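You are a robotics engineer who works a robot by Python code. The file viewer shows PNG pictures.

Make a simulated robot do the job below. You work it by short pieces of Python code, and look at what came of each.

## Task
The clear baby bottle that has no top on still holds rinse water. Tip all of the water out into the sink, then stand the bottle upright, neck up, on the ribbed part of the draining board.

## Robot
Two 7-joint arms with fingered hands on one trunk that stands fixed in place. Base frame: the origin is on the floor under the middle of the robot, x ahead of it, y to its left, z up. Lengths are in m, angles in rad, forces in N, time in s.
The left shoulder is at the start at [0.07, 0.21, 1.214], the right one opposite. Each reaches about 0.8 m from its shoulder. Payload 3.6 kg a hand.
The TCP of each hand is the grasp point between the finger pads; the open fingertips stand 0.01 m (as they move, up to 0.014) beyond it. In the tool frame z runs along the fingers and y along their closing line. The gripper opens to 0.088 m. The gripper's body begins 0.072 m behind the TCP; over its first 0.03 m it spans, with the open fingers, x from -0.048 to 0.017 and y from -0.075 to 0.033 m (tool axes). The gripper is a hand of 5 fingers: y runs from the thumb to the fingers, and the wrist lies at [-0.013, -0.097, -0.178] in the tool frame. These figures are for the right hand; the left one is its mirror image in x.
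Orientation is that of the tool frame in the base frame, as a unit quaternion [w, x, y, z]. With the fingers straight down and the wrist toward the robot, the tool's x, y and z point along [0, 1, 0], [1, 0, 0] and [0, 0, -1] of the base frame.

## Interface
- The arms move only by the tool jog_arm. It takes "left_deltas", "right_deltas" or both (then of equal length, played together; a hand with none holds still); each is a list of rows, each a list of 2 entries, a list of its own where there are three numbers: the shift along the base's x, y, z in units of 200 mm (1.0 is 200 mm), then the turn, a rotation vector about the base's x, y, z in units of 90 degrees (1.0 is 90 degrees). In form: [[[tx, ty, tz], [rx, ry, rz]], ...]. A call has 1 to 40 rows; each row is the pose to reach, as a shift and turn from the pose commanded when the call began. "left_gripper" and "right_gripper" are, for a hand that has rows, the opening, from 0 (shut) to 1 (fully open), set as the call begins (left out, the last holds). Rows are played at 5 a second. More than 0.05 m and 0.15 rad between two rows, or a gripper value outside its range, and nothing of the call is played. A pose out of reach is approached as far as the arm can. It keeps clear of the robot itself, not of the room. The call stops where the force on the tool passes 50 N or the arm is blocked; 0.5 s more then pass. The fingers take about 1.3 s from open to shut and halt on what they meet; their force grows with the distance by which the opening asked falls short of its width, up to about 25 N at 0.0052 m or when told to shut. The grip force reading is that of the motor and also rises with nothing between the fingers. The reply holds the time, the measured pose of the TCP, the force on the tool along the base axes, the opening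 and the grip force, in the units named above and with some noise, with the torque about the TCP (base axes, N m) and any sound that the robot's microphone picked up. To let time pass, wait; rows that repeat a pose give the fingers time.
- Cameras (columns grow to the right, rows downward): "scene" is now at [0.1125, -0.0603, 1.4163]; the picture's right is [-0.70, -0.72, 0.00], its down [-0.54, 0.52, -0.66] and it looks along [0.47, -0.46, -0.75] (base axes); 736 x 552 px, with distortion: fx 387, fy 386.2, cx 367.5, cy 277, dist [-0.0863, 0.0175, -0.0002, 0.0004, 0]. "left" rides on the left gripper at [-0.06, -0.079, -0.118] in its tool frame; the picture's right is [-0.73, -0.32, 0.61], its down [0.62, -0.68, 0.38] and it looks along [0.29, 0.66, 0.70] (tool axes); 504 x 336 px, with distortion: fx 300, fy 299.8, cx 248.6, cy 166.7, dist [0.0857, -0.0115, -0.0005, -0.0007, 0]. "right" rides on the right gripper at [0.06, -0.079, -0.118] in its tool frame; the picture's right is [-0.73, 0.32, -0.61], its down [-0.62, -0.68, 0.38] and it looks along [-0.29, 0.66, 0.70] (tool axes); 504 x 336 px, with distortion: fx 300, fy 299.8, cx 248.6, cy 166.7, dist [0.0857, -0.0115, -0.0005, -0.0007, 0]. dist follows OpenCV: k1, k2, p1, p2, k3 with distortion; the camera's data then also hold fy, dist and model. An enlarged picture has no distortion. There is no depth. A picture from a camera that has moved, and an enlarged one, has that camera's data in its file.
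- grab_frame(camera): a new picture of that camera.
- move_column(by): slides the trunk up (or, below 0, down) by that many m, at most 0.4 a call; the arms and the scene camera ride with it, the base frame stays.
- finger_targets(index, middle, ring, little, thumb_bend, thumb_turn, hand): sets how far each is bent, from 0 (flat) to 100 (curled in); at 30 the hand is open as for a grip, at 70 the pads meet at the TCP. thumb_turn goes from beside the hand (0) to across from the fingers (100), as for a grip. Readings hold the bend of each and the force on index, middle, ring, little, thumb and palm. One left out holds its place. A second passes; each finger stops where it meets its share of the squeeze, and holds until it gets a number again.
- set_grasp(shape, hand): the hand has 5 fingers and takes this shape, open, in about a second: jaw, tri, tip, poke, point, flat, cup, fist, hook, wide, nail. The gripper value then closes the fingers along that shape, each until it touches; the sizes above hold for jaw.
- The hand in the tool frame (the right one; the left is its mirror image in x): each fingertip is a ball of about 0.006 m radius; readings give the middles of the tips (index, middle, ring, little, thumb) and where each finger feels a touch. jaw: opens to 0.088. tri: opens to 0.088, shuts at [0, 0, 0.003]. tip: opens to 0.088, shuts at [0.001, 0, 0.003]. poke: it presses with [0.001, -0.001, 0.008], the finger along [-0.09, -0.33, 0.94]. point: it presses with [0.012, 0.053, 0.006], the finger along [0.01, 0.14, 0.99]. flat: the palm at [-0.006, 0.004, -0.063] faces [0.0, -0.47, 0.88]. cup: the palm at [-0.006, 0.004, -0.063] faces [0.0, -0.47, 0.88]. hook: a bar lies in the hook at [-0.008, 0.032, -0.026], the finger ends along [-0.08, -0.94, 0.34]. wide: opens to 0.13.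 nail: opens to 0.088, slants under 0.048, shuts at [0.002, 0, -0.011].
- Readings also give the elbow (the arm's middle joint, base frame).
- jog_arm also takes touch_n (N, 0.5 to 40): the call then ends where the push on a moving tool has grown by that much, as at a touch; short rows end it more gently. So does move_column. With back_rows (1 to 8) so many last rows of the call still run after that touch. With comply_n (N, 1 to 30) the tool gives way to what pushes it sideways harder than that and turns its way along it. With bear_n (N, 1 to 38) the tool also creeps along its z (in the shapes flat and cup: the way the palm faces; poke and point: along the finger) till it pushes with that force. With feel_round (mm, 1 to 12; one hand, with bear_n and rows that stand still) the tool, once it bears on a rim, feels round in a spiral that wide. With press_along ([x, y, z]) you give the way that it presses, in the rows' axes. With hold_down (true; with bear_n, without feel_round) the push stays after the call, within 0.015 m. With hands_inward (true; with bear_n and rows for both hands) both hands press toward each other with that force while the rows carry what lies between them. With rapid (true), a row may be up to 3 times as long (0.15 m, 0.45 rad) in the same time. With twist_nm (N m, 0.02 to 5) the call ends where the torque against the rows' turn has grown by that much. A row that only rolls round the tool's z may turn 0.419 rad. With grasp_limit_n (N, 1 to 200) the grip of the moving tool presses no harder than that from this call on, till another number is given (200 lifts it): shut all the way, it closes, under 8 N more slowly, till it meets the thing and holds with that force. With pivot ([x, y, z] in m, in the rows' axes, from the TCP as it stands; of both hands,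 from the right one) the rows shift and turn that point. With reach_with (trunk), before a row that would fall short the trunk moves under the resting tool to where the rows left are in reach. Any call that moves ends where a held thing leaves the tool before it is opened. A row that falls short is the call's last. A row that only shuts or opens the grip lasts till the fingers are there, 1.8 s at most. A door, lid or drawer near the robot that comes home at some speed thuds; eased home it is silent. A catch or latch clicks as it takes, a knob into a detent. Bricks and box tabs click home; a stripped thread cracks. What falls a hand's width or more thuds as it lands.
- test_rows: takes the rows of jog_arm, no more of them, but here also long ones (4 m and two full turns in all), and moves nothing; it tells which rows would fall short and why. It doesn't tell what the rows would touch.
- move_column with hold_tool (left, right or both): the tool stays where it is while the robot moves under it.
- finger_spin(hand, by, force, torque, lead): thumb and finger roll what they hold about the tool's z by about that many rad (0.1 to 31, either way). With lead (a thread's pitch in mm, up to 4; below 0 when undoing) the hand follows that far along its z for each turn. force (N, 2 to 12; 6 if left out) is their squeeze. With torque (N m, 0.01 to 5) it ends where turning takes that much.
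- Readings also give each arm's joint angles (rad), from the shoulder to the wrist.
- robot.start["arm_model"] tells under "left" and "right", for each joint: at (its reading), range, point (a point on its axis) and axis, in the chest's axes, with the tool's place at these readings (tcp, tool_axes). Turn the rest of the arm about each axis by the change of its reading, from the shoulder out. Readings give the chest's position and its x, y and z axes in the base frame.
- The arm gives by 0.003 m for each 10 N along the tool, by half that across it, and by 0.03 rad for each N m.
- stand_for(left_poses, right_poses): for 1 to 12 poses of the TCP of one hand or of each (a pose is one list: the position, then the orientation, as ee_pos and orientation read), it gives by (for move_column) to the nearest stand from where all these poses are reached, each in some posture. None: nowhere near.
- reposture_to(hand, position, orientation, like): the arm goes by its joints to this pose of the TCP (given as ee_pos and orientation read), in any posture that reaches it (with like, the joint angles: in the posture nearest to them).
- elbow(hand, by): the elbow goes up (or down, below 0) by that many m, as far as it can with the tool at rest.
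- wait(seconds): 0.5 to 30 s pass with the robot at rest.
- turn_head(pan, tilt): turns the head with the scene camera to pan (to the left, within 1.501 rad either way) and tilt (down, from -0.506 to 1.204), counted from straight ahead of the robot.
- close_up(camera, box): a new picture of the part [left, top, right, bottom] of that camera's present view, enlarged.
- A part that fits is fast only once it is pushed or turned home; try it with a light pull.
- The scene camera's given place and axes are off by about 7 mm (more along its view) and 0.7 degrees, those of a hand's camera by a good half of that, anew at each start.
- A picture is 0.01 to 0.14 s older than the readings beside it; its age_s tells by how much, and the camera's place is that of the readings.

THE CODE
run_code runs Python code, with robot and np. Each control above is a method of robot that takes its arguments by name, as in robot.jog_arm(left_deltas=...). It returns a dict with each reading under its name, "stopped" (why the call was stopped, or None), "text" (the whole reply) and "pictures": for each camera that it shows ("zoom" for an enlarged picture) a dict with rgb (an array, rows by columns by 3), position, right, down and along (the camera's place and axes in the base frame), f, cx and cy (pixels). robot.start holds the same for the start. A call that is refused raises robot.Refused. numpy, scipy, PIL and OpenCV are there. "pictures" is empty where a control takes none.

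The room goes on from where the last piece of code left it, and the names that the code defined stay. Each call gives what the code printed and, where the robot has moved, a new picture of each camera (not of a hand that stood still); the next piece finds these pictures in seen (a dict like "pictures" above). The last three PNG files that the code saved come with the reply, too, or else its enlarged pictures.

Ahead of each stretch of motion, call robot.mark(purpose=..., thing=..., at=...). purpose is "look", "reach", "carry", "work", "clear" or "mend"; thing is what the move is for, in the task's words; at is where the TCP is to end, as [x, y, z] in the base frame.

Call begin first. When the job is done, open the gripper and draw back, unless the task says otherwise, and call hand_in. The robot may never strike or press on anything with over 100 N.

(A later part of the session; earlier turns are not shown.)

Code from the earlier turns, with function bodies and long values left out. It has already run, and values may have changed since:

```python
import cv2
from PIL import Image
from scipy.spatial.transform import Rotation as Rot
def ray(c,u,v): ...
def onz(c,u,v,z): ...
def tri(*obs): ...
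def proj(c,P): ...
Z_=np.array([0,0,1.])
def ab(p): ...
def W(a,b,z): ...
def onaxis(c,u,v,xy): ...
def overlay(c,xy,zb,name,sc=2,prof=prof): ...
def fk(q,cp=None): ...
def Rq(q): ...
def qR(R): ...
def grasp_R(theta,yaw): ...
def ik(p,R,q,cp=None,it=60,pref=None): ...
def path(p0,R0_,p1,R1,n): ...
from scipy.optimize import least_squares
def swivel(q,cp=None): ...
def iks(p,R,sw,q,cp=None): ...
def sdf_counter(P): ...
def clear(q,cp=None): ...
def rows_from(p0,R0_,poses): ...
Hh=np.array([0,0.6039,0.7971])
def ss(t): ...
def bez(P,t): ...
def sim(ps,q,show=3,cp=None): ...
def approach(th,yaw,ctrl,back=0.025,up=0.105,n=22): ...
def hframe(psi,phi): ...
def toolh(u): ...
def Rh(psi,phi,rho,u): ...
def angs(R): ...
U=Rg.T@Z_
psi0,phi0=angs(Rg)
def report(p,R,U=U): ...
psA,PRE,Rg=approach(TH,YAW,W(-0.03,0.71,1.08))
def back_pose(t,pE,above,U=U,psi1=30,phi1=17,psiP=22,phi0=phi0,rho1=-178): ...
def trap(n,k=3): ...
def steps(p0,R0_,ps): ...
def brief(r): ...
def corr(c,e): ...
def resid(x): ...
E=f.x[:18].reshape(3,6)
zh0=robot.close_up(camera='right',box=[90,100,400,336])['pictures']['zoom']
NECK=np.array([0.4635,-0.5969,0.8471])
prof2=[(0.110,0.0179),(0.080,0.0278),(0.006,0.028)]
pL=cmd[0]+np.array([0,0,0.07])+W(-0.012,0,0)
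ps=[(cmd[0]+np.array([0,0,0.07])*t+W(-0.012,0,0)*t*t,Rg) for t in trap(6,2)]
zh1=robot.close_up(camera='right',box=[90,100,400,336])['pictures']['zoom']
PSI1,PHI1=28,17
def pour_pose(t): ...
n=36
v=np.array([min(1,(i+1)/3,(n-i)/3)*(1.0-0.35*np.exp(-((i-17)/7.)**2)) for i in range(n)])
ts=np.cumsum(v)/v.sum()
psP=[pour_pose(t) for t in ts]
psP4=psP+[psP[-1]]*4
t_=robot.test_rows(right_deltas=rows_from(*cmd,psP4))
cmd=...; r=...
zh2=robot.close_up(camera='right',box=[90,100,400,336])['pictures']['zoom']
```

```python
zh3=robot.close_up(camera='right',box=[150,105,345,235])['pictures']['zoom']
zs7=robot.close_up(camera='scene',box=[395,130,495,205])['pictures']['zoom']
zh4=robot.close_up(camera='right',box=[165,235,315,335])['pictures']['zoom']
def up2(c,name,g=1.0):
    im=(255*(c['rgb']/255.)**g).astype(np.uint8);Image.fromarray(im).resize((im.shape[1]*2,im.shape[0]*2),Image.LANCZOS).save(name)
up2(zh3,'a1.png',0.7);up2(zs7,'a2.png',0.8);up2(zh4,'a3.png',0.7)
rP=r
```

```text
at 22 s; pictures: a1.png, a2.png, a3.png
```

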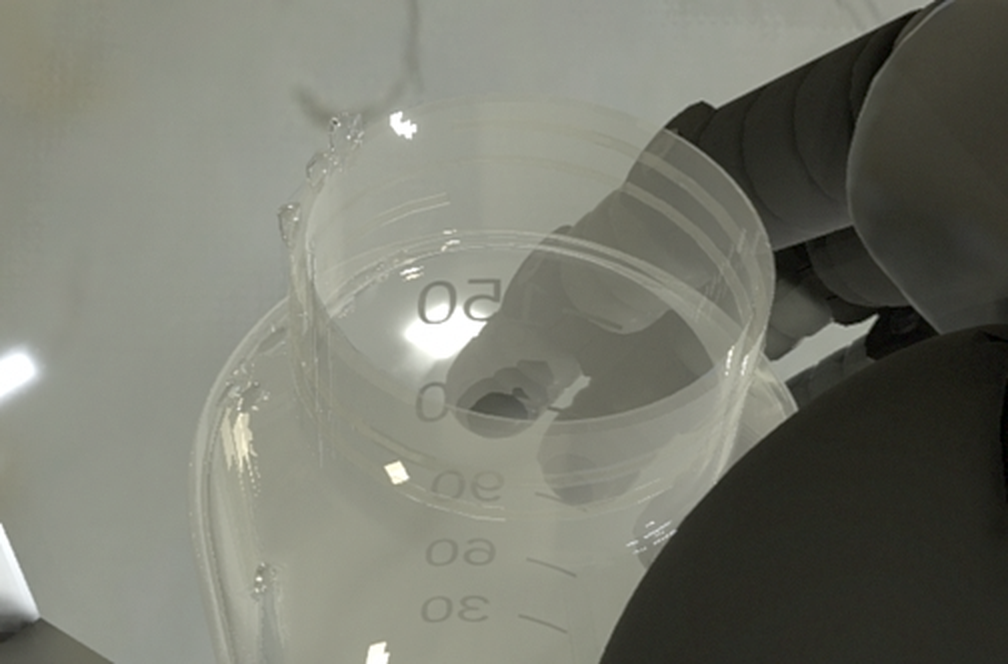

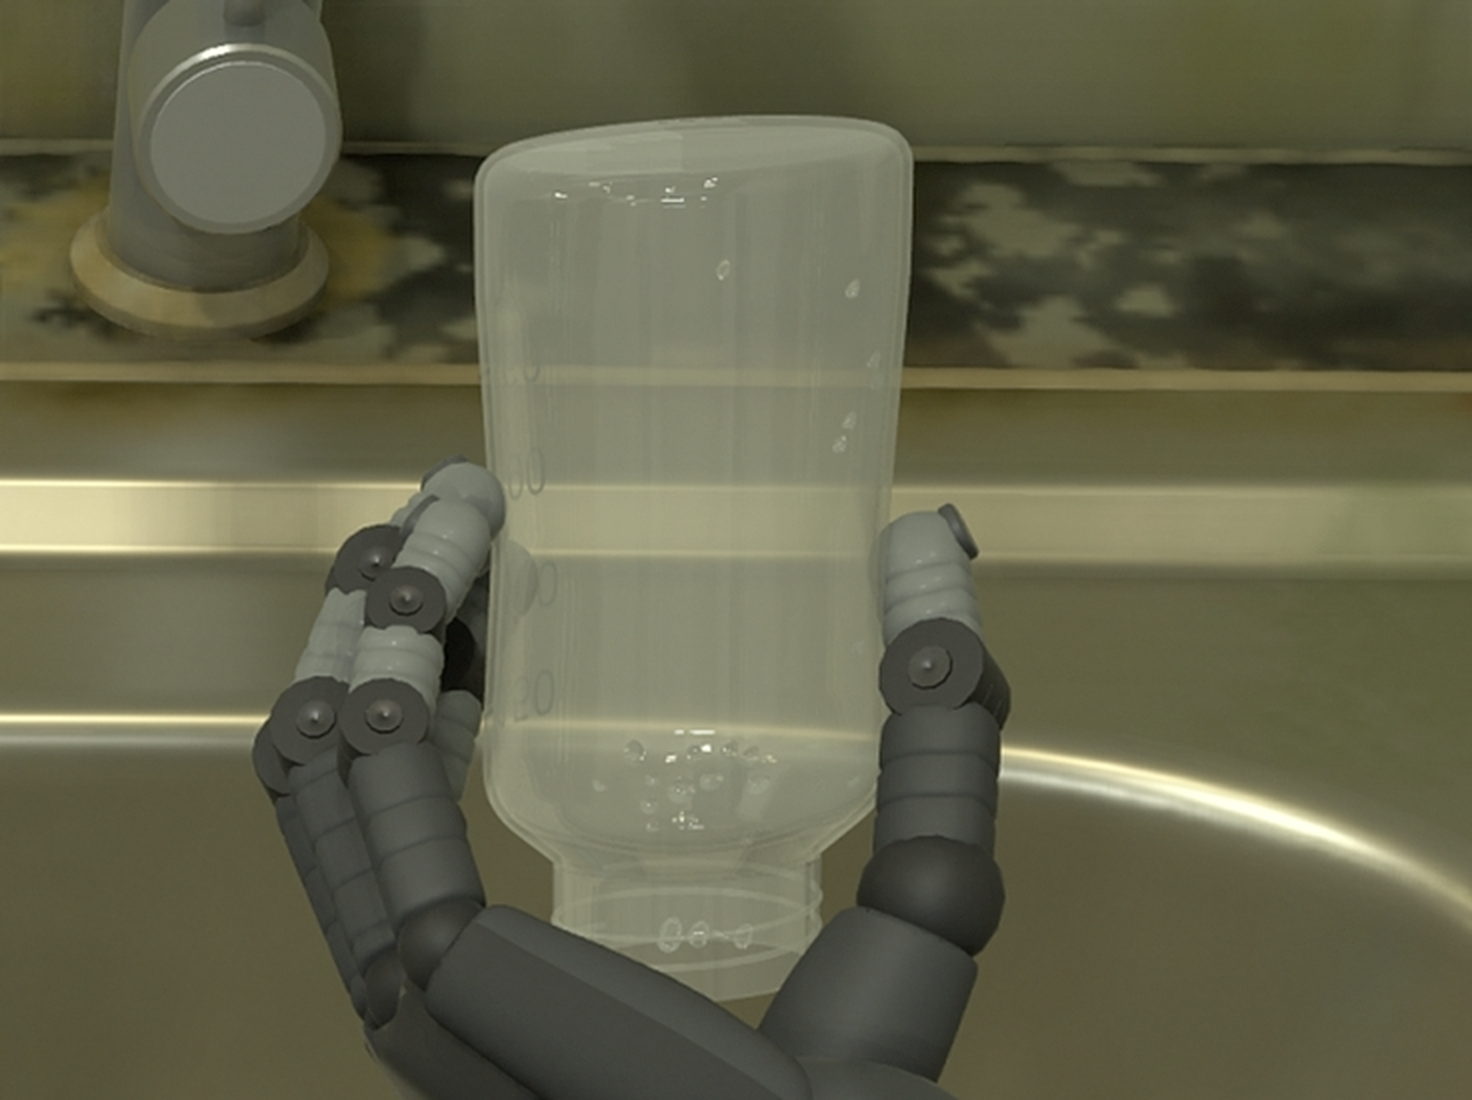

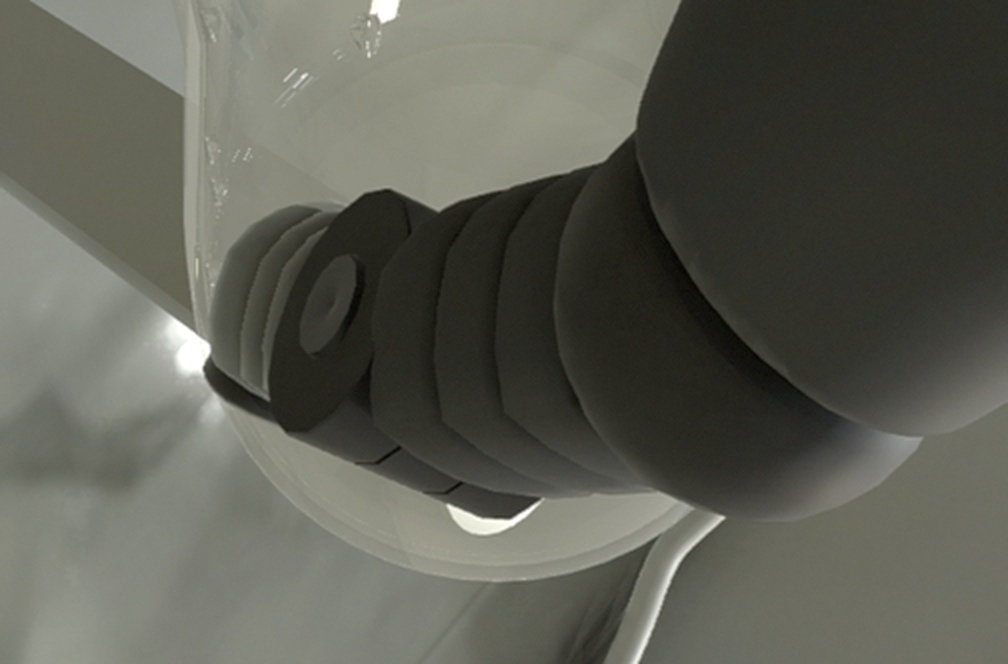

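```python
PROF=np.array([(0,0),(0,0.0235),(0.0012,0.0262),(0.005,0.0279),(0.02,0.0279),(0.035,0.0268),(0.052,0.0254),(0.066,0.0264),(0.079,0.0276),(0.083,0.0272),(0.087,0.0248),(0.093,0.0182),(0.096,0.0178),(0.110,0.0178),(0.110,0)])
def sdprof(h,rho,prof):
    P=np.stack([h,rho],1);a=prof[:-1];b=prof[1:];ab_=b-a
    t=np.clip(((P[:,None]-a)*ab_).sum(2)/(ab_**2).sum(1),0,1);d=np.linalg.norm(P[:,None]-(a+t[...,None]*ab_),axis=2).min(1)
    inside=(h>0)&(h<prof[-1,0])&(rho<np.interp(h,prof[1:-1,0],prof[1:-1,1]))
    return np.where(inside,-d,d)
def silres(c,u,v,base,ax,prof):
    o,d=ray(c,u,v);t0=(base+0.055*ax-o)@d;X=o+np.outer(t0+np.linspace(-0.075,0.075,301),d)-base
    h=X@ax;return sdprof(h,np.linalg.norm(X-np.outer(h,ax),axis=1),prof).min()
def rimres(c,u,v,base,ax,rad,H):
    o,d=ray(c,u,v);cn=base+H*ax;X=o+d*((cn-o)@ax)/(d@ax);return np.linalg.norm(X-cn)-rad
def drawb(c,base,ax,name,prof=PROF,sc=2,g=0.75):
    im=(255*(c['rgb']/255.)**g).astype(np.uint8);im=np.array(Image.fromarray(im).resize((im.shape[1]*sc,im.shape[0]*sc),Image.LANCZOS))
    e1=np.cross(ax,[1,0,0.]);e1/=np.linalg.norm(e1);e2=np.cross(ax,e1);th=np.linspace(0,2*np.pi,61)
    for h,rr in prof[[1,3,6,8,12,13]]:
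        for u,v in proj(c,base+h*ax+rr*(np.outer(np.cos(th),e1)+np.outer(np.sin(th),e2))): cv2.circle(im,(int((u+.5)*sc),int((v+.5)*sc)),1,(255,0,0),-1)
    Image.fromarray(im).save(name)
pm=np.array(rP['right_ee_pos']);Rm=Rq(rP['right_orientation']);Rm=cmd[1]
sS=[(474,200),(474,300),(481,400),(485,760),(488,795),(913,170),(911,260),(902,380),(890,500),(554,880),(818,870),(600,128),(700,117),(800,115),(880,121),(520,141),(720,1001),(770,993),(520,838),(850,828)]
sH=[(zh3,288,255),(zh3,775,270),(zh3,189,480),(zh3,215,375),(zh3,270,312),(zh3,700,160),(zh3,750,212),(zh3,790,405),(zh3,520,92),(zh3,200,600),(zh4,490,581),(zh4,400,569),(zh4,300,515),(zh4,240,455),(zh4,600,566),(zh4,184,170),(zh4,190,290)]
def unpack(x):
    ax=U+x[3]*np.array([0,1.,0])+x[4]*np.cross(U,[0,1.,0]);ax/=np.linalg.norm(ax);return x[:3],ax
def fr(x):
    bt,at=unpack(x);prof=PROF*np.array([1+x[5],1+x[6]]);base=pm+Rm@bt;ax=Rm@at
    cs=corr(zs7,E[0]+np.r_[x[7:9],0,0,0,0])
    out=[silres(cs,u/2-.5,v/2-.5,base,ax,prof)/0.0004 for u,v in sS]
    out+=[silres(corr(c,E[1]),u/2-.5,v/2-.5,base,ax,prof)/0.0004 for c,u,v in sH]
    return np.r_[out,x[5]/0.03,x[6]/0.03,x[7:9]/0.003]
x0=np.r_[-0.06*U,0,0,0,0,0,0]
fb=least_squares(fr,x0,diff_step=None,x_scale=0.01,jac='3-point');bt,at=unpack(fb.x);print(fb.x,fb.cost)
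print('base',bt,'axis',at,'off by deg',np.degrees(np.arccos(at@U)),'tilt now',np.degrees(np.arccos((Rm@at)[2])))
PF=PROF*np.array([1+fb.x[5],1+fb.x[6]])
drawb(corr(zh2,E[1]),pm+Rm@bt,Rm@at,'d1.png',PF);drawb(corr(zs7,E[0]+np.r_[fb.x[7:9],0,0,0,0]),pm+Rm@bt,Rm@at,'d2.png',PF)
print('base below TCP',-bt@at,'lateral',bt-(bt@at)*at)
```

```text
[-0.0356 -0.0012  0.0438  0.0081 -0.1128 -0.0108 -0.0022  0.0009 -0.0002] 5.228900145850322
base [-0.0356 -0.0012  0.0438] axis [ 0.5816  0.0081 -0.8134] off by deg 6.453271434268876 tilt now 155.73858484037623
base below TCP 0.05633094553682418 lateral [-0.0028 -0.0008 -0.002 ]
at 22 s; pictures: d1.png, d2.png
```

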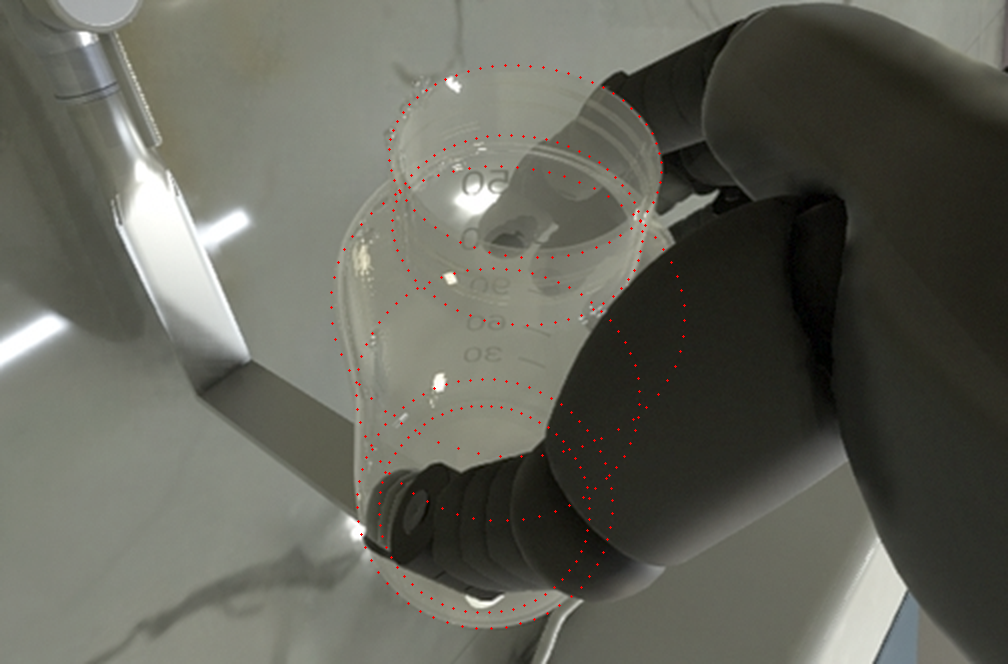

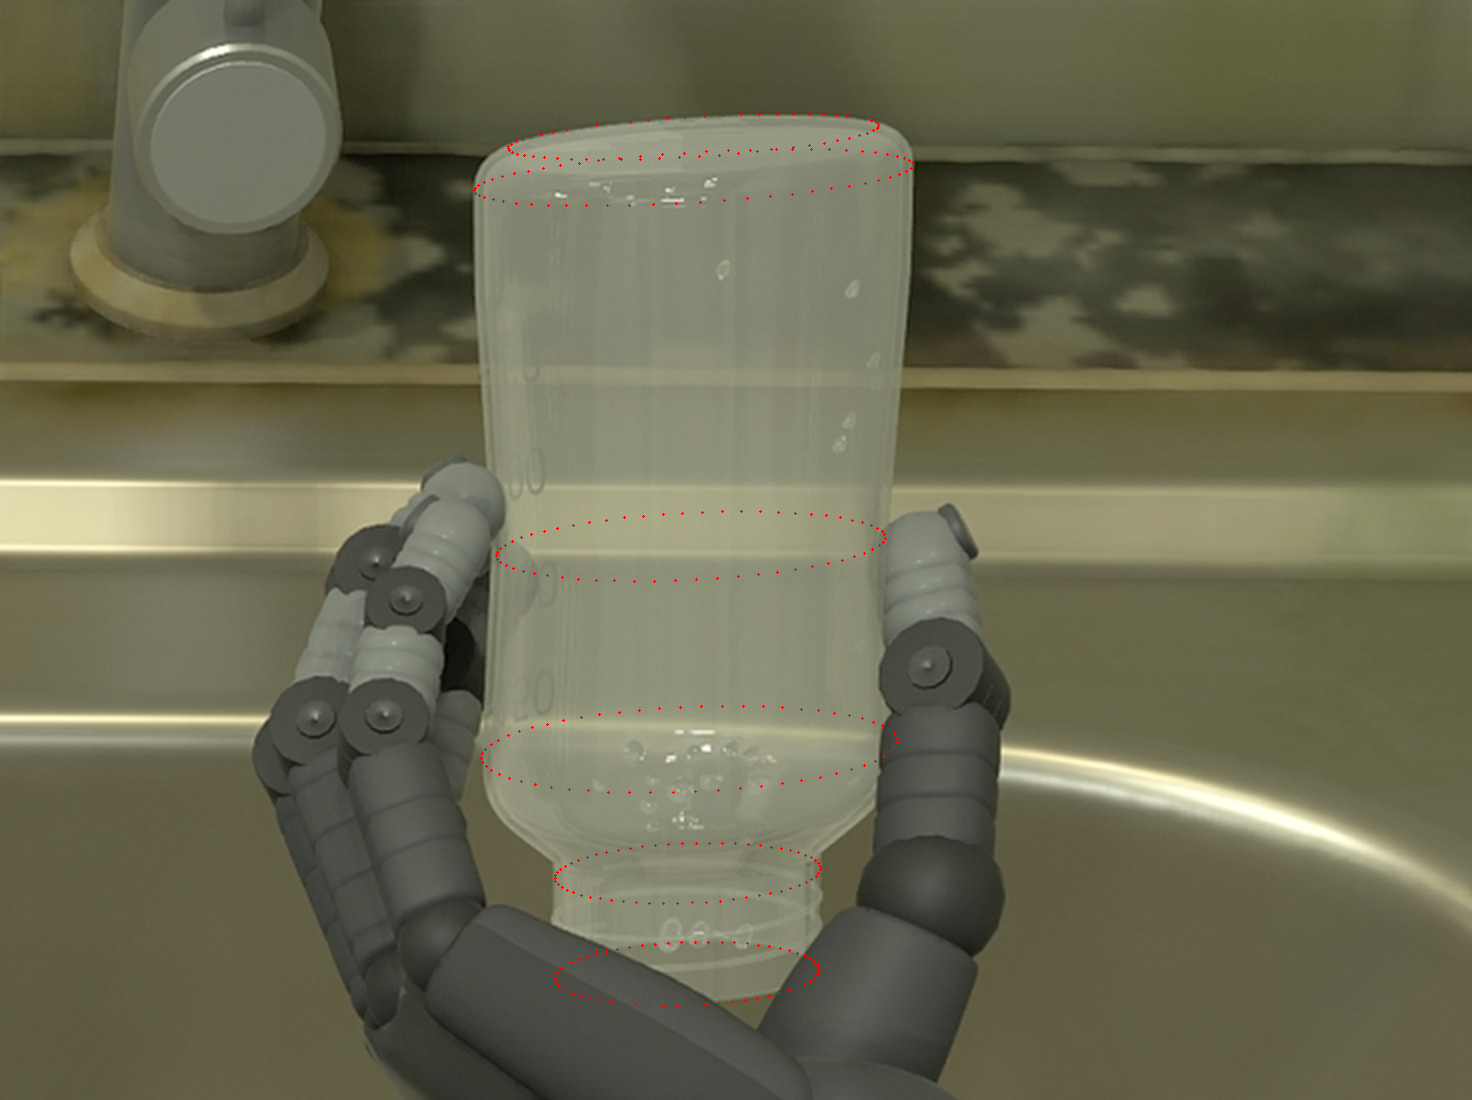

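```python
phiF=np.degrees(np.arcsin(at@Hh));PSIP=24
M_=hframe(PSI1,PHI1).T@cmd[1]@toolh(at);rho1=np.degrees(np.arctan2(M_[2,1],M_[1,1]));rho1=rho1-360 if rho1>0 else rho1;print(phiF,rho1)
RF=Rh(PSIP,phiF,0,at);print(RF@at)
SPOT=W(0.28,0.7025,0.894)
PLACE=SPOT-RF@bt;ABOVE=PLACE+0.03*Z_;print(PLACE,ab(PLACE))
pE=cmd[0]
n=32;tt=trap(n,3);kk=np.r_[trap(27,3),np.ones(n-27)]
psB=[(bez([pE,pE+W(0.0,-0.02,0.012),pE+W(0.03,-0.04,0.02),ABOVE+W(-0.07,0,0.04),ABOVE],t),Rh(PSI1+(PSIP-PSI1)*k,PHI1+(phiF-PHI1)*k,rho1*(1-k),at)) for t,k in zip(tt,kk)]
print(steps(*cmd,psB))
for i in range(2,n,4): print(i+1,report(*psB[i],U=at),'base z',(psB[i][0]+psB[i][1]@bt)[2].round(3))
sim(psB,np.array(r['right_joint angles']),show=8)
t_=robot.test_rows(right_deltas=rows_from(*cmd,psB+[(PLACE-0.01*Z_,RF)]));print(t_['text'])
if t_['text'].startswith('every row') and steps(*cmd,psB)[1]<0.15:
    robot.mark(purpose='carry',thing='the emptied baby bottle to the ribbed part of the draining board',at=PLACE.tolist())
    r=robot.jog_arm(right_deltas=rows_from(*cmd,psB));brief(r)
    if r['stopped'] is None: cmd=psB[-1]
```

```text
-40.05599639263821 -171.29599993600883
[-0.  0.  1.]
[ 0.6981 -0.2976  0.9503] [0.2832 0.704  0.9503]
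(np.float64(0.021420541058205424), 0.1329072643979409)
3 tilt 148 lip [-0.099  0.744  0.945] cam [-0.17  0.65  0.91] c-clr 0.114 w-clr 0.076 stream-cam 0.114 stream-fing 0.050 base z 1.05
7 tilt 124 lip [-0.078  0.712  0.961] cam [-0.14  0.62  0.94] c-clr 0.109 w-clr 0.112 stream-cam 0.111 stream-fing 0.056 base z 1.04
11 tilt 97 lip [-0.037  0.687  0.987] cam [-0.08  0.59  0.98] c-clr 0.106 w-clr 0.158 stream-cam 0.110 stream-fing 0.058 base z 1.02
15 tilt 69 lip [0.022 0.675 1.017] cam [-0.01  0.57  1.03] c-clr 0.141 w-clr 0.197 stream-cam 0.108 stream-fing 0.056 base z 0.995
19 tilt 42 lip [0.096 0.675 1.042] cam [0.07 0.58 1.08] c-clr 0.188 w-clr 0.225 stream-cam 0.106 stream-fing 0.040 base z 0.971
23 tilt 15 lip [0.173 0.686 1.056] cam [0.16 0.6  1.12] c-clr 0.213 w-clr 0.239 stream-cam 0.105 stream-fing 0.018 base z 0.953
27 tilt 0 lip [0.231 0.699 1.036] cam [0.23 0.62 1.13] c-clr 0.221 w-clr 0.228 stream-cam 0.119 stream-fing 0.026 base z 0.94
31 tilt 0 lip [0.278 0.698 1.021] cam [0.28 0.62 1.11] c-clr 0.207 w-clr 0.213 stream-cam 0.119 stream-fing 0.026 base z 0.925
8 [ 0.4   1.69 -1.17  1.84 -0.98 -0.94  1.34] 0.0 tcp [-0.08  0.74  1.01] wr [-0.15  0.55  1.02] el [-0.31  0.42  1.23] sw 126 clr 0.124
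16 [ 0.54  1.62 -0.94  1.96 -0.1  -0.68  1.48] 0.0 tcp [0.01 0.72 1.01] wr [-0.07  0.56  1.1 ] el [-0.3   0.43  1.22] sw 106 clr 0.205
24 [ 0.78  1.05 -0.76  1.72  0.48 -1.11  1.66] 0.0 tcp [0.18 0.71 1.  ] wr [0.09 0.58 1.14] el [-0.18  0.47  1.11] sw 71 clr 0.203
32 [ 0.92  0.68 -0.81  1.41  0.36 -1.18  1.78] 0.0 tcp [0.28 0.7  0.98] wr [0.2  0.58 1.12] el [-0.07  0.47  1.08] sw 59 clr 0.173
every row is in reach
right fingertips at the last pose, as now bent (base frame): [[0.716, -0.318, 0.942], [0.708, -0.325, 0.933], [0.694, -0.329, 0.928], [0.679, -0.336, 0.929], [0.682, -0.271, 0.939]]
stopped None t 28.9
  ee_pos [0.6972, -0.2959, 0.9815]
  orientation [-0.078, 0.916, 0.261, 0.294]
  contact_force [-0.1, -0.4, -0.9]
  moment [0.01, -0.02, -0.04]
  width 0.043
  grasp_force 14.6
  finger forces [7.5, 5.9, 1.8, 0.0, 14.9, 0.1]
  bend [50.0, 48.0, 52.0, 56.0, 54.0, 100.0]
  joint angles [0.944, 0.709, -0.874, 1.442, 0.374, -1.196, 1.831]
  elbow [0.2797, -0.3957, 1.083]
  tcp ab [0.2838 0.7022 0.9815] elbow ab [-0.082   0.4776  1.083 ] chest [0.0045, -0.0013, 1.215]
  right_touch [[0.0042, 0.0245, 0.0013], [-0.0092, 0.0258, 0.0039], [-0.0209, 0.0227, 0.0002], None, [0.0007, -0.0259, 0.0019]]
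at 29 s; pictures: scene, right
```

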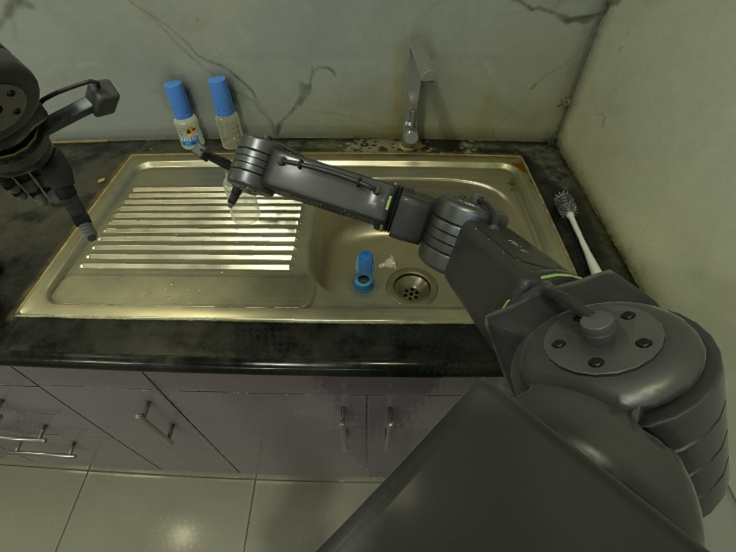

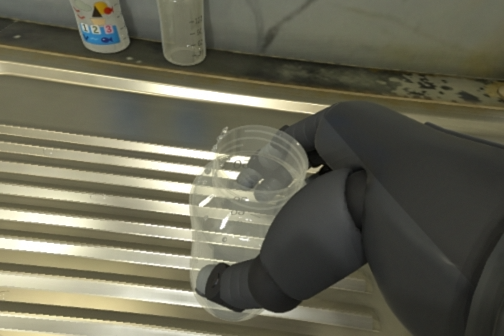

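```python
rB=r;R4=seen['right']
zh5=robot.close_up(camera='right',box=[150,105,345,235])['pictures']['zoom']
zh6=robot.close_up(camera='right',box=[165,235,315,335])['pictures']['zoom']
zs8=robot.close_up(camera='scene',box=[195,155,295,230])['pictures']['zoom']
up2(zh5,'a1.png',1.3);up2(zs8,'a2.png',1.0);up2(zh6,'a3.png',1.3)
```

```text
at 29 s; pictures: a1.png, a2.png, a3.png
```

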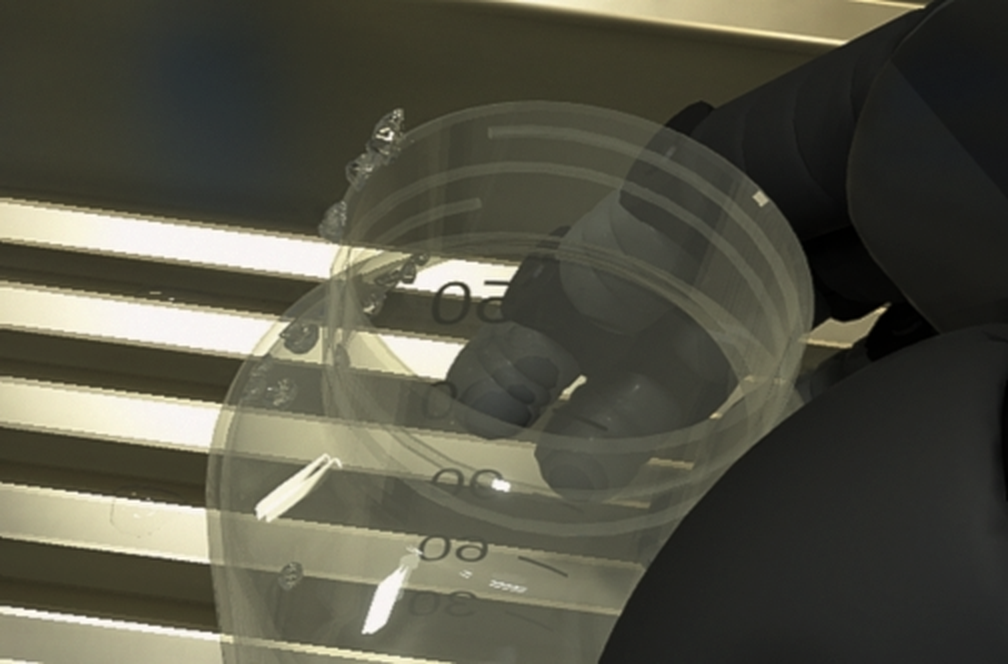

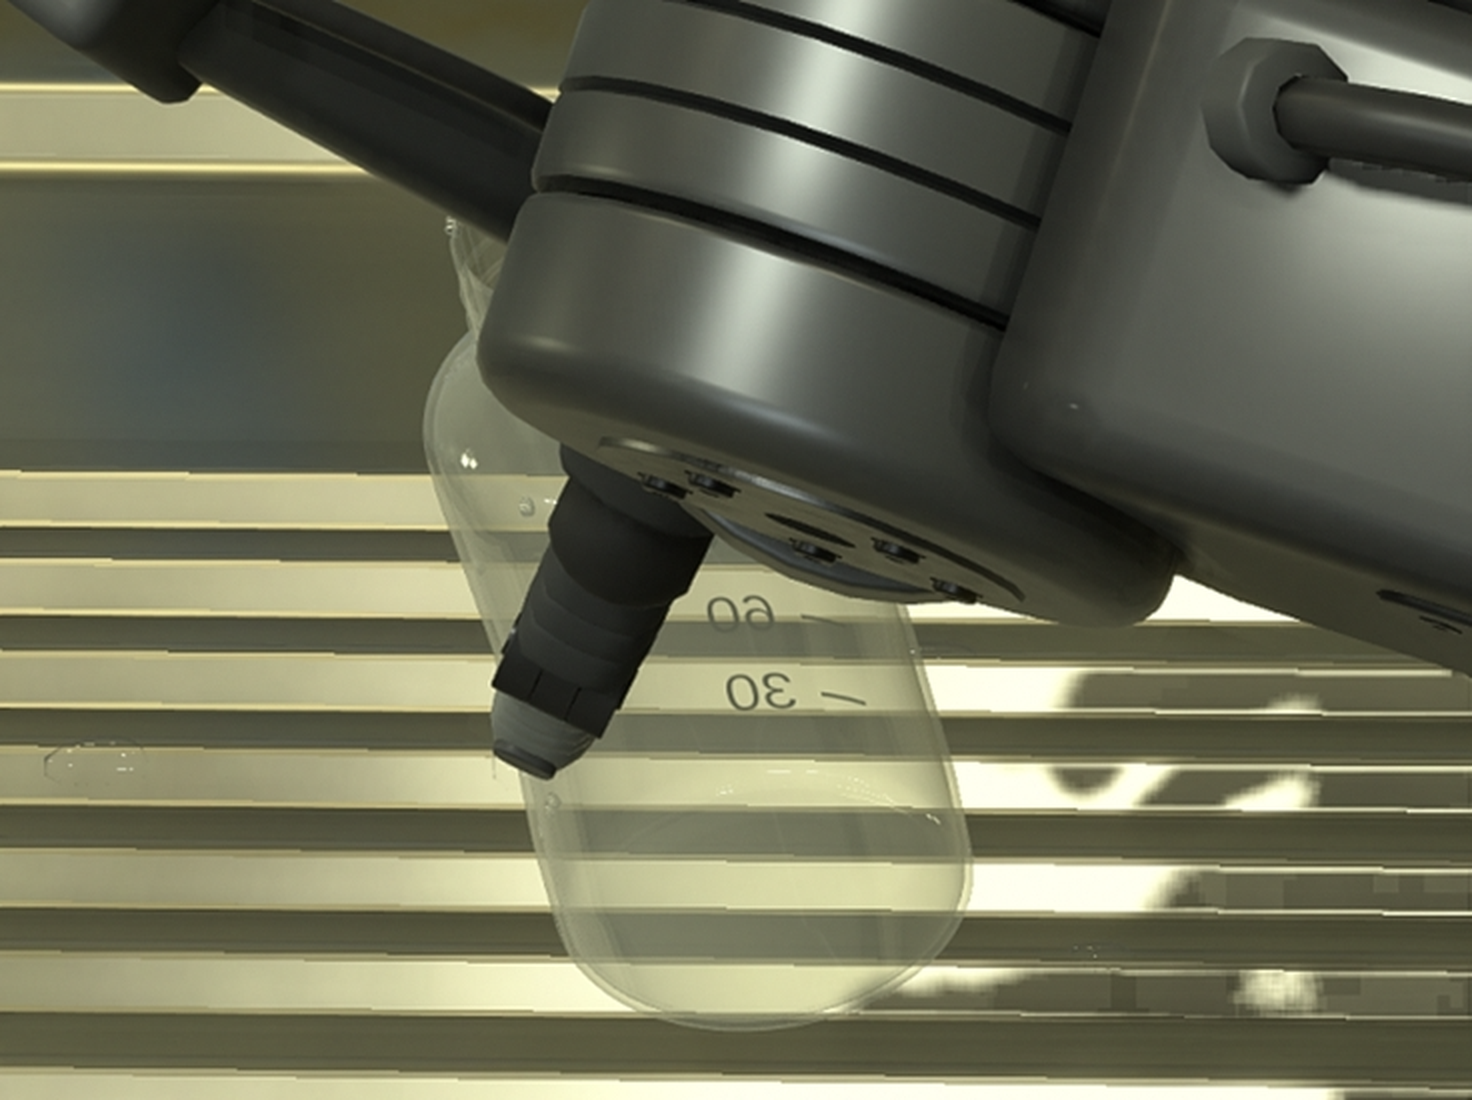

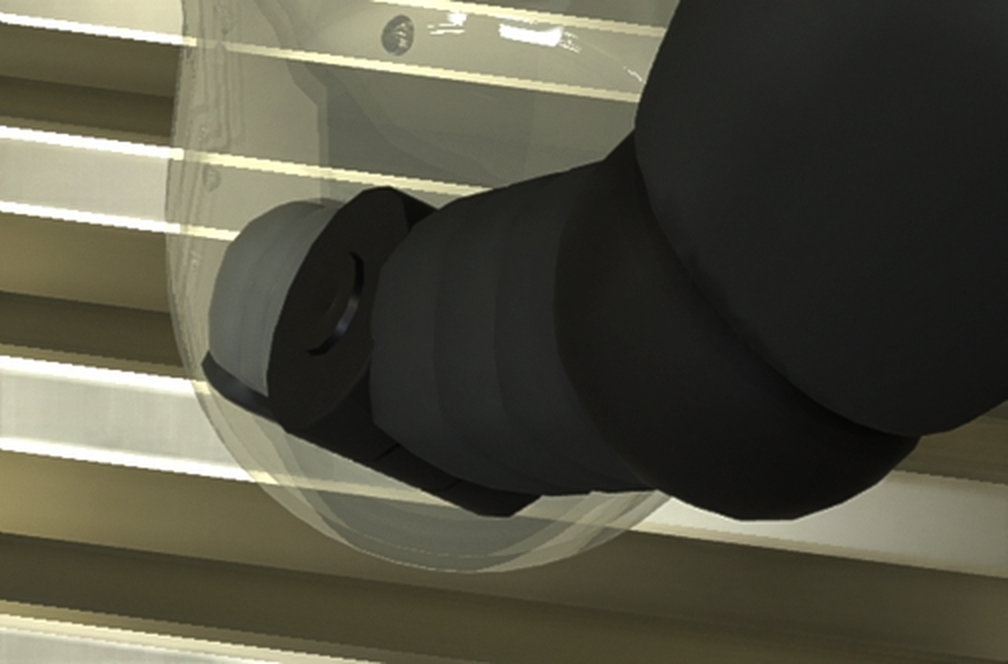

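```python
def fitb(rr,cs0,sS,sH,x0):
    pm=np.array(rr['right_ee_pos']);Rm=Rq(rr['right_orientation'])
    def fr(x):
        bt,at=unpack(x);base=pm+Rm@bt;ax=Rm@at
        cs=corr(cs0,E[0]+np.r_[x[5:7],0,0,0,0])
        out=[silres(cs,u/2-.5,v/2-.5,base,ax,PF)/0.0004 for u,v in sS]
        out+=[silres(corr(c,E[1]),u/2-.5,v/2-.5,base,ax,PF)/0.0004 for c,u,v in sH]
        return np.r_[out,x[5:7]/0.003]
    f=least_squares(fr,x0,x_scale=0.01,jac='3-point');bt,at=unpack(f.x)
    print(f.x,f.cost,'axis world',Rm@at,'lean',np.degrees(np.arccos((Rm@at)[2])),'base',ab(pm+Rm@bt),'theta',np.degrees(np.arctan2(-at[2],at[0])))
    return f.x,bt,at,pm,Rm
sS2=[(423,425),(440,370),(445,520),(480,620),(530,820),(555,920),(580,975),(650,1015),(750,1031),(850,1010),(930,960),(972,880),(955,770),(910,620),(452,255)]
sH2=[(zh5,330,272),(zh5,540,101),(zh5,450,114),(zh5,650,120),(zh5,750,178),(zh5,814,305),(zh5,206,490),(zh5,225,400),(zh5,280,318),(zh5,218,620),(zh6,165,240),(zh6,175,110),(zh6,185,360),(zh6,260,490),(zh6,360,554),(zh6,470,572),(zh6,570,556),(zh6,640,520)]
x2,bt2,at2,pm,Rm=fitb(rB,zs8,sS2,sH2,np.r_[fb.x[:5],0,0])
drawb(corr(zs8,E[0]+np.r_[x2[5:7],0,0,0,0]),pm+Rm@bt2,Rm@at2,'d2.png',PF,g=1)
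# rib strips (far edge, near edge) in the scene zoom at column 100 and in the hand zooms
cs=corr(zs8,E[0]+np.r_[x2[5:7],0,0,0,0])
for z_ in (0.894,):
    print('scene far edges',[round(ab(onz(cs,50,v/2,z_))[1],4) for v in (471,560,650,745,848,952,1068)])
    print('scene near edges',[round(ab(onz(cs,50,v/2,z_-0.003))[1],4) for v in (527,617,709,808,908,1012)])
    print('hand far',[round(ab(onz(corr(zh5,E[1]),10,v/2,z_))[1],4) for v in (200,282,377,484,607)],[round(ab(onz(corr(zh6,E[1]),10,v/2,z_))[1],4) for v in (130,358,618)])
    print('hand near',[round(ab(onz(corr(zh5,E[1]),10,v/2,z_-0.003))[1],4) for v in (244,327,428,540)],[round(ab(onz(corr(zh6,E[1]),10,v/2,z_-0.003))[1],4) for v in (212,452)])
zr9=robot.close_up(camera='right',box=[0,200,200,333])['pictures']['zoom'];up2(zr9,'a3.png',1.0)
```

```text
[-0.0352 -0.0004  0.0457  0.0103 -0.1642 -0.0016 -0.0003] 5.528392357131884 axis world [-0.0409 -0.0247  0.9989] lean 2.740492120605787 base [0.2816 0.7019 0.9238] theta 57.32288219117368
scene far edges [np.float64(0.8411), np.float64(0.8182), np.float64(0.7958), np.float64(0.773), np.float64(0.7491), np.float64(0.726), np.float64(0.7012)]
scene near edges [np.float64(0.8307), np.float64(0.8078), np.float64(0.7853), np.float64(0.7619), np.float64(0.7392), np.float64(0.7164)]
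hand far [np.float64(0.84), np.float64(0.8178), np.float64(0.7947), np.float64(0.7715), np.float64(0.7479)] [np.float64(0.7244), np.float64(0.6994), np.float64(0.6752)]
hand near [np.float64(0.8307), np.float64(0.8091), np.float64(0.7855), np.float64(0.7623)] [np.float64(0.7163), np.float64(0.6912)]
at 29 s; pictures: d2.png, a3.png
```

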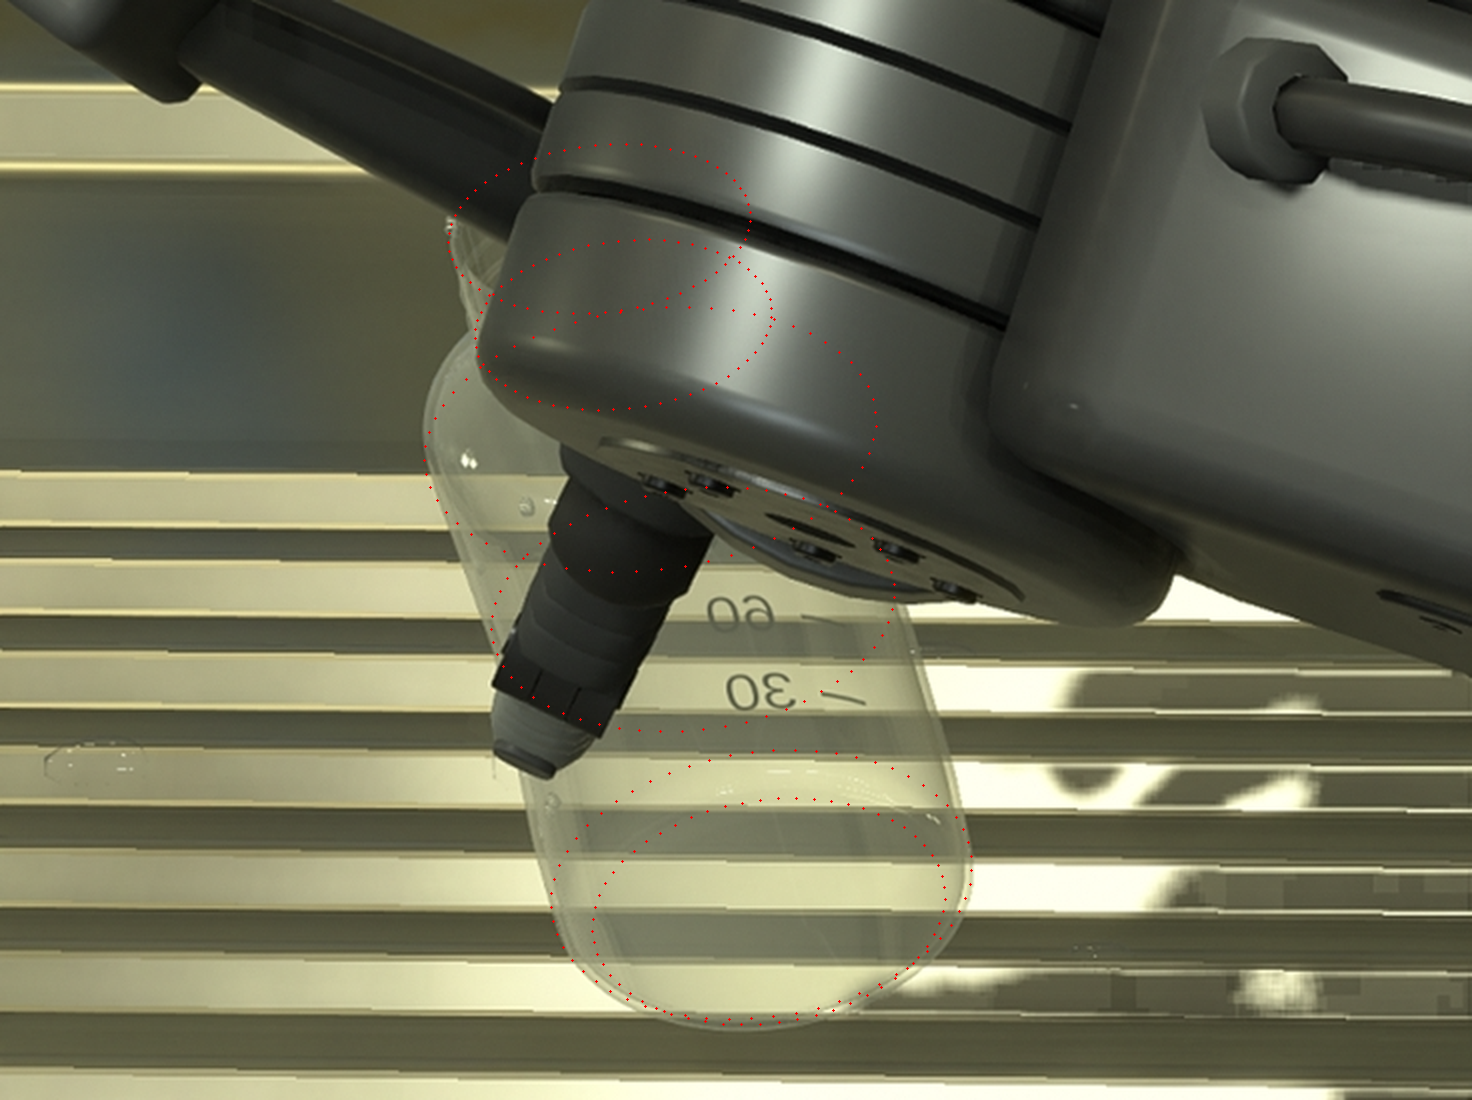

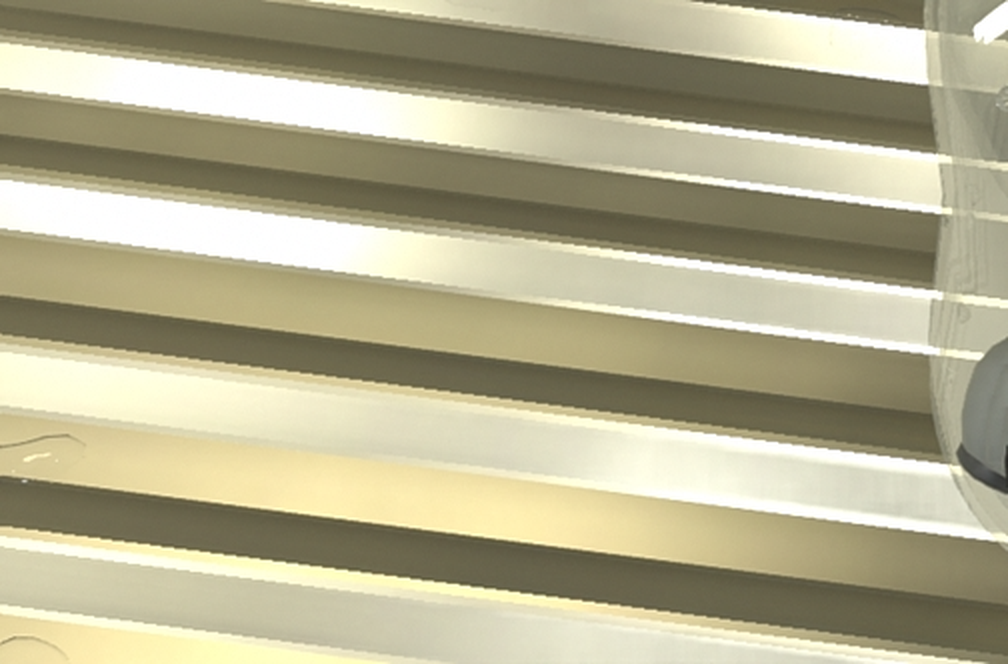

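```python
a3=Rot.from_rotvec(np.radians(0.6)*np.array([0,1.,0])).as_matrix()@at2
if np.arctan2(-a3[2],a3[0])<np.arctan2(-at2[2],at2[0]): a3=Rot.from_rotvec(-np.radians(0.6)*np.array([0,1.,0])).as_matrix()@at2
axw=Rm@a3;rvc=np.cross(axw,Z_);rvc*=np.arcsin(np.linalg.norm(rvc))/np.linalg.norm(rvc)
dR=Rot.from_rotvec(rvc).as_matrix();RF2=dR@cmd[1]
off=cmd[0]-pm
PL2=W(0.282,0.7125,0.894)-dR@Rm@bt2+off
print(np.degrees(np.linalg.norm(rvc)),PL2,PL2-cmd[0])
ps=[]
for k in range(1,6):
    t=k/5;tl=min(1,k/4)
    p=cmd[0].copy();p[:2]+=(PL2-cmd[0])[:2]*tl;p[2]+=(PL2[2]+0.006-cmd[0][2])*t
    ps.append((p,Rot.from_rotvec(rvc*tl).as_matrix()@cmd[1]))
ps+=[(PL2+Z_*(0.006-0.0018*k),RF2) for k in range(1,11)]
print(robot.test_rows(right_deltas=rows_from(*cmd,ps))['text'])
robot.mark(purpose='carry',thing='stand the baby bottle upright on the ribs of the draining board',at=PL2.tolist())
r=robot.jog_arm(right_deltas=rows_from(*cmd,ps),touch_n=2.5);brief(r);print(r['text'][:300])
zh7=robot.close_up(camera='right',box=[150,105,345,235])['pictures']['zoom']
zh8=robot.close_up(camera='right',box=[165,235,315,335])['pictures']['zoom']
zs9=robot.close_up(camera='scene',box=[195,160,295,235])['pictures']['zoom']
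up2(zh7,'a1.png',1.3);up2(zs9,'a2.png',1.0);up2(zh8,'a3.png',1.3)
```

```text
3.3404376475291078 [ 0.7087 -0.3031  0.9503] [ 0.0106 -0.0055 -0.0301]
every row is in reach
right fingertips at the last pose, as now bent (base frame): [[0.727, -0.323, 0.94], [0.718, -0.331, 0.932], [0.704, -0.335, 0.927], [0.689, -0.342, 0.929], [0.692, -0.276, 0.937]]
stopped stopped in row 10 (right hand): the force on the tool changed by as much as was asked; the commanded pose now lies on the row's line, as far along as the tool got t 31.4
  ee_pos [0.7088, -0.3021, 0.9546]
  orientation [-0.07, 0.924, 0.265, 0.267]
  contact_force [-0.1, -0.2, 2.8]
  moment [0.0, 0.03, -0.01]
  width 0.043
  grasp_force 15.3
  finger forces [7.7, 6.0, 1.6, 0.0, 15.3, 0.0]
  bend [50.0, 49.0, 52.0, 56.0, 54.0, 100.0]
  joint angles [0.958, 0.653, -0.894, 1.306, 0.37, -1.154, 1.773]
  elbow [0.2902, -0.3776, 1.0791]
  tcp ab [0.2876 0.7148 0.9546] elbow ab [-0.0618  0.4722  1.0791] chest [0.0043, -0.0012, 1.215]
  right_touch [[0.0033, 0.0248, 0.0025], [-0.0087, 0.026, 0.0036], [-0.0213, 0.0234, 0.0014], None, [0.0008, -0.0264, 0.0016]]
t: 31.4
left_ee_pos: [0.5655, -0.0522, 1.1557]
left_orientation: [-0.001, 0.706, 0.708, 0.0]
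left_contact_force: [-0.4, -0.1, 0.7]
left_moment: [-0.02, 0.0, 0.01]
left_width: 0.0878
left_grasp_force: 0.1
left_shape: jaw
left_bend: [30.0, 30.0, 30.0, 30.0, 30.0, 97.0]
left_finger forces: [0.0, 0.0, 0
at 31 s; pictures: scene, right, a1.png, a2.png, a3.png
```

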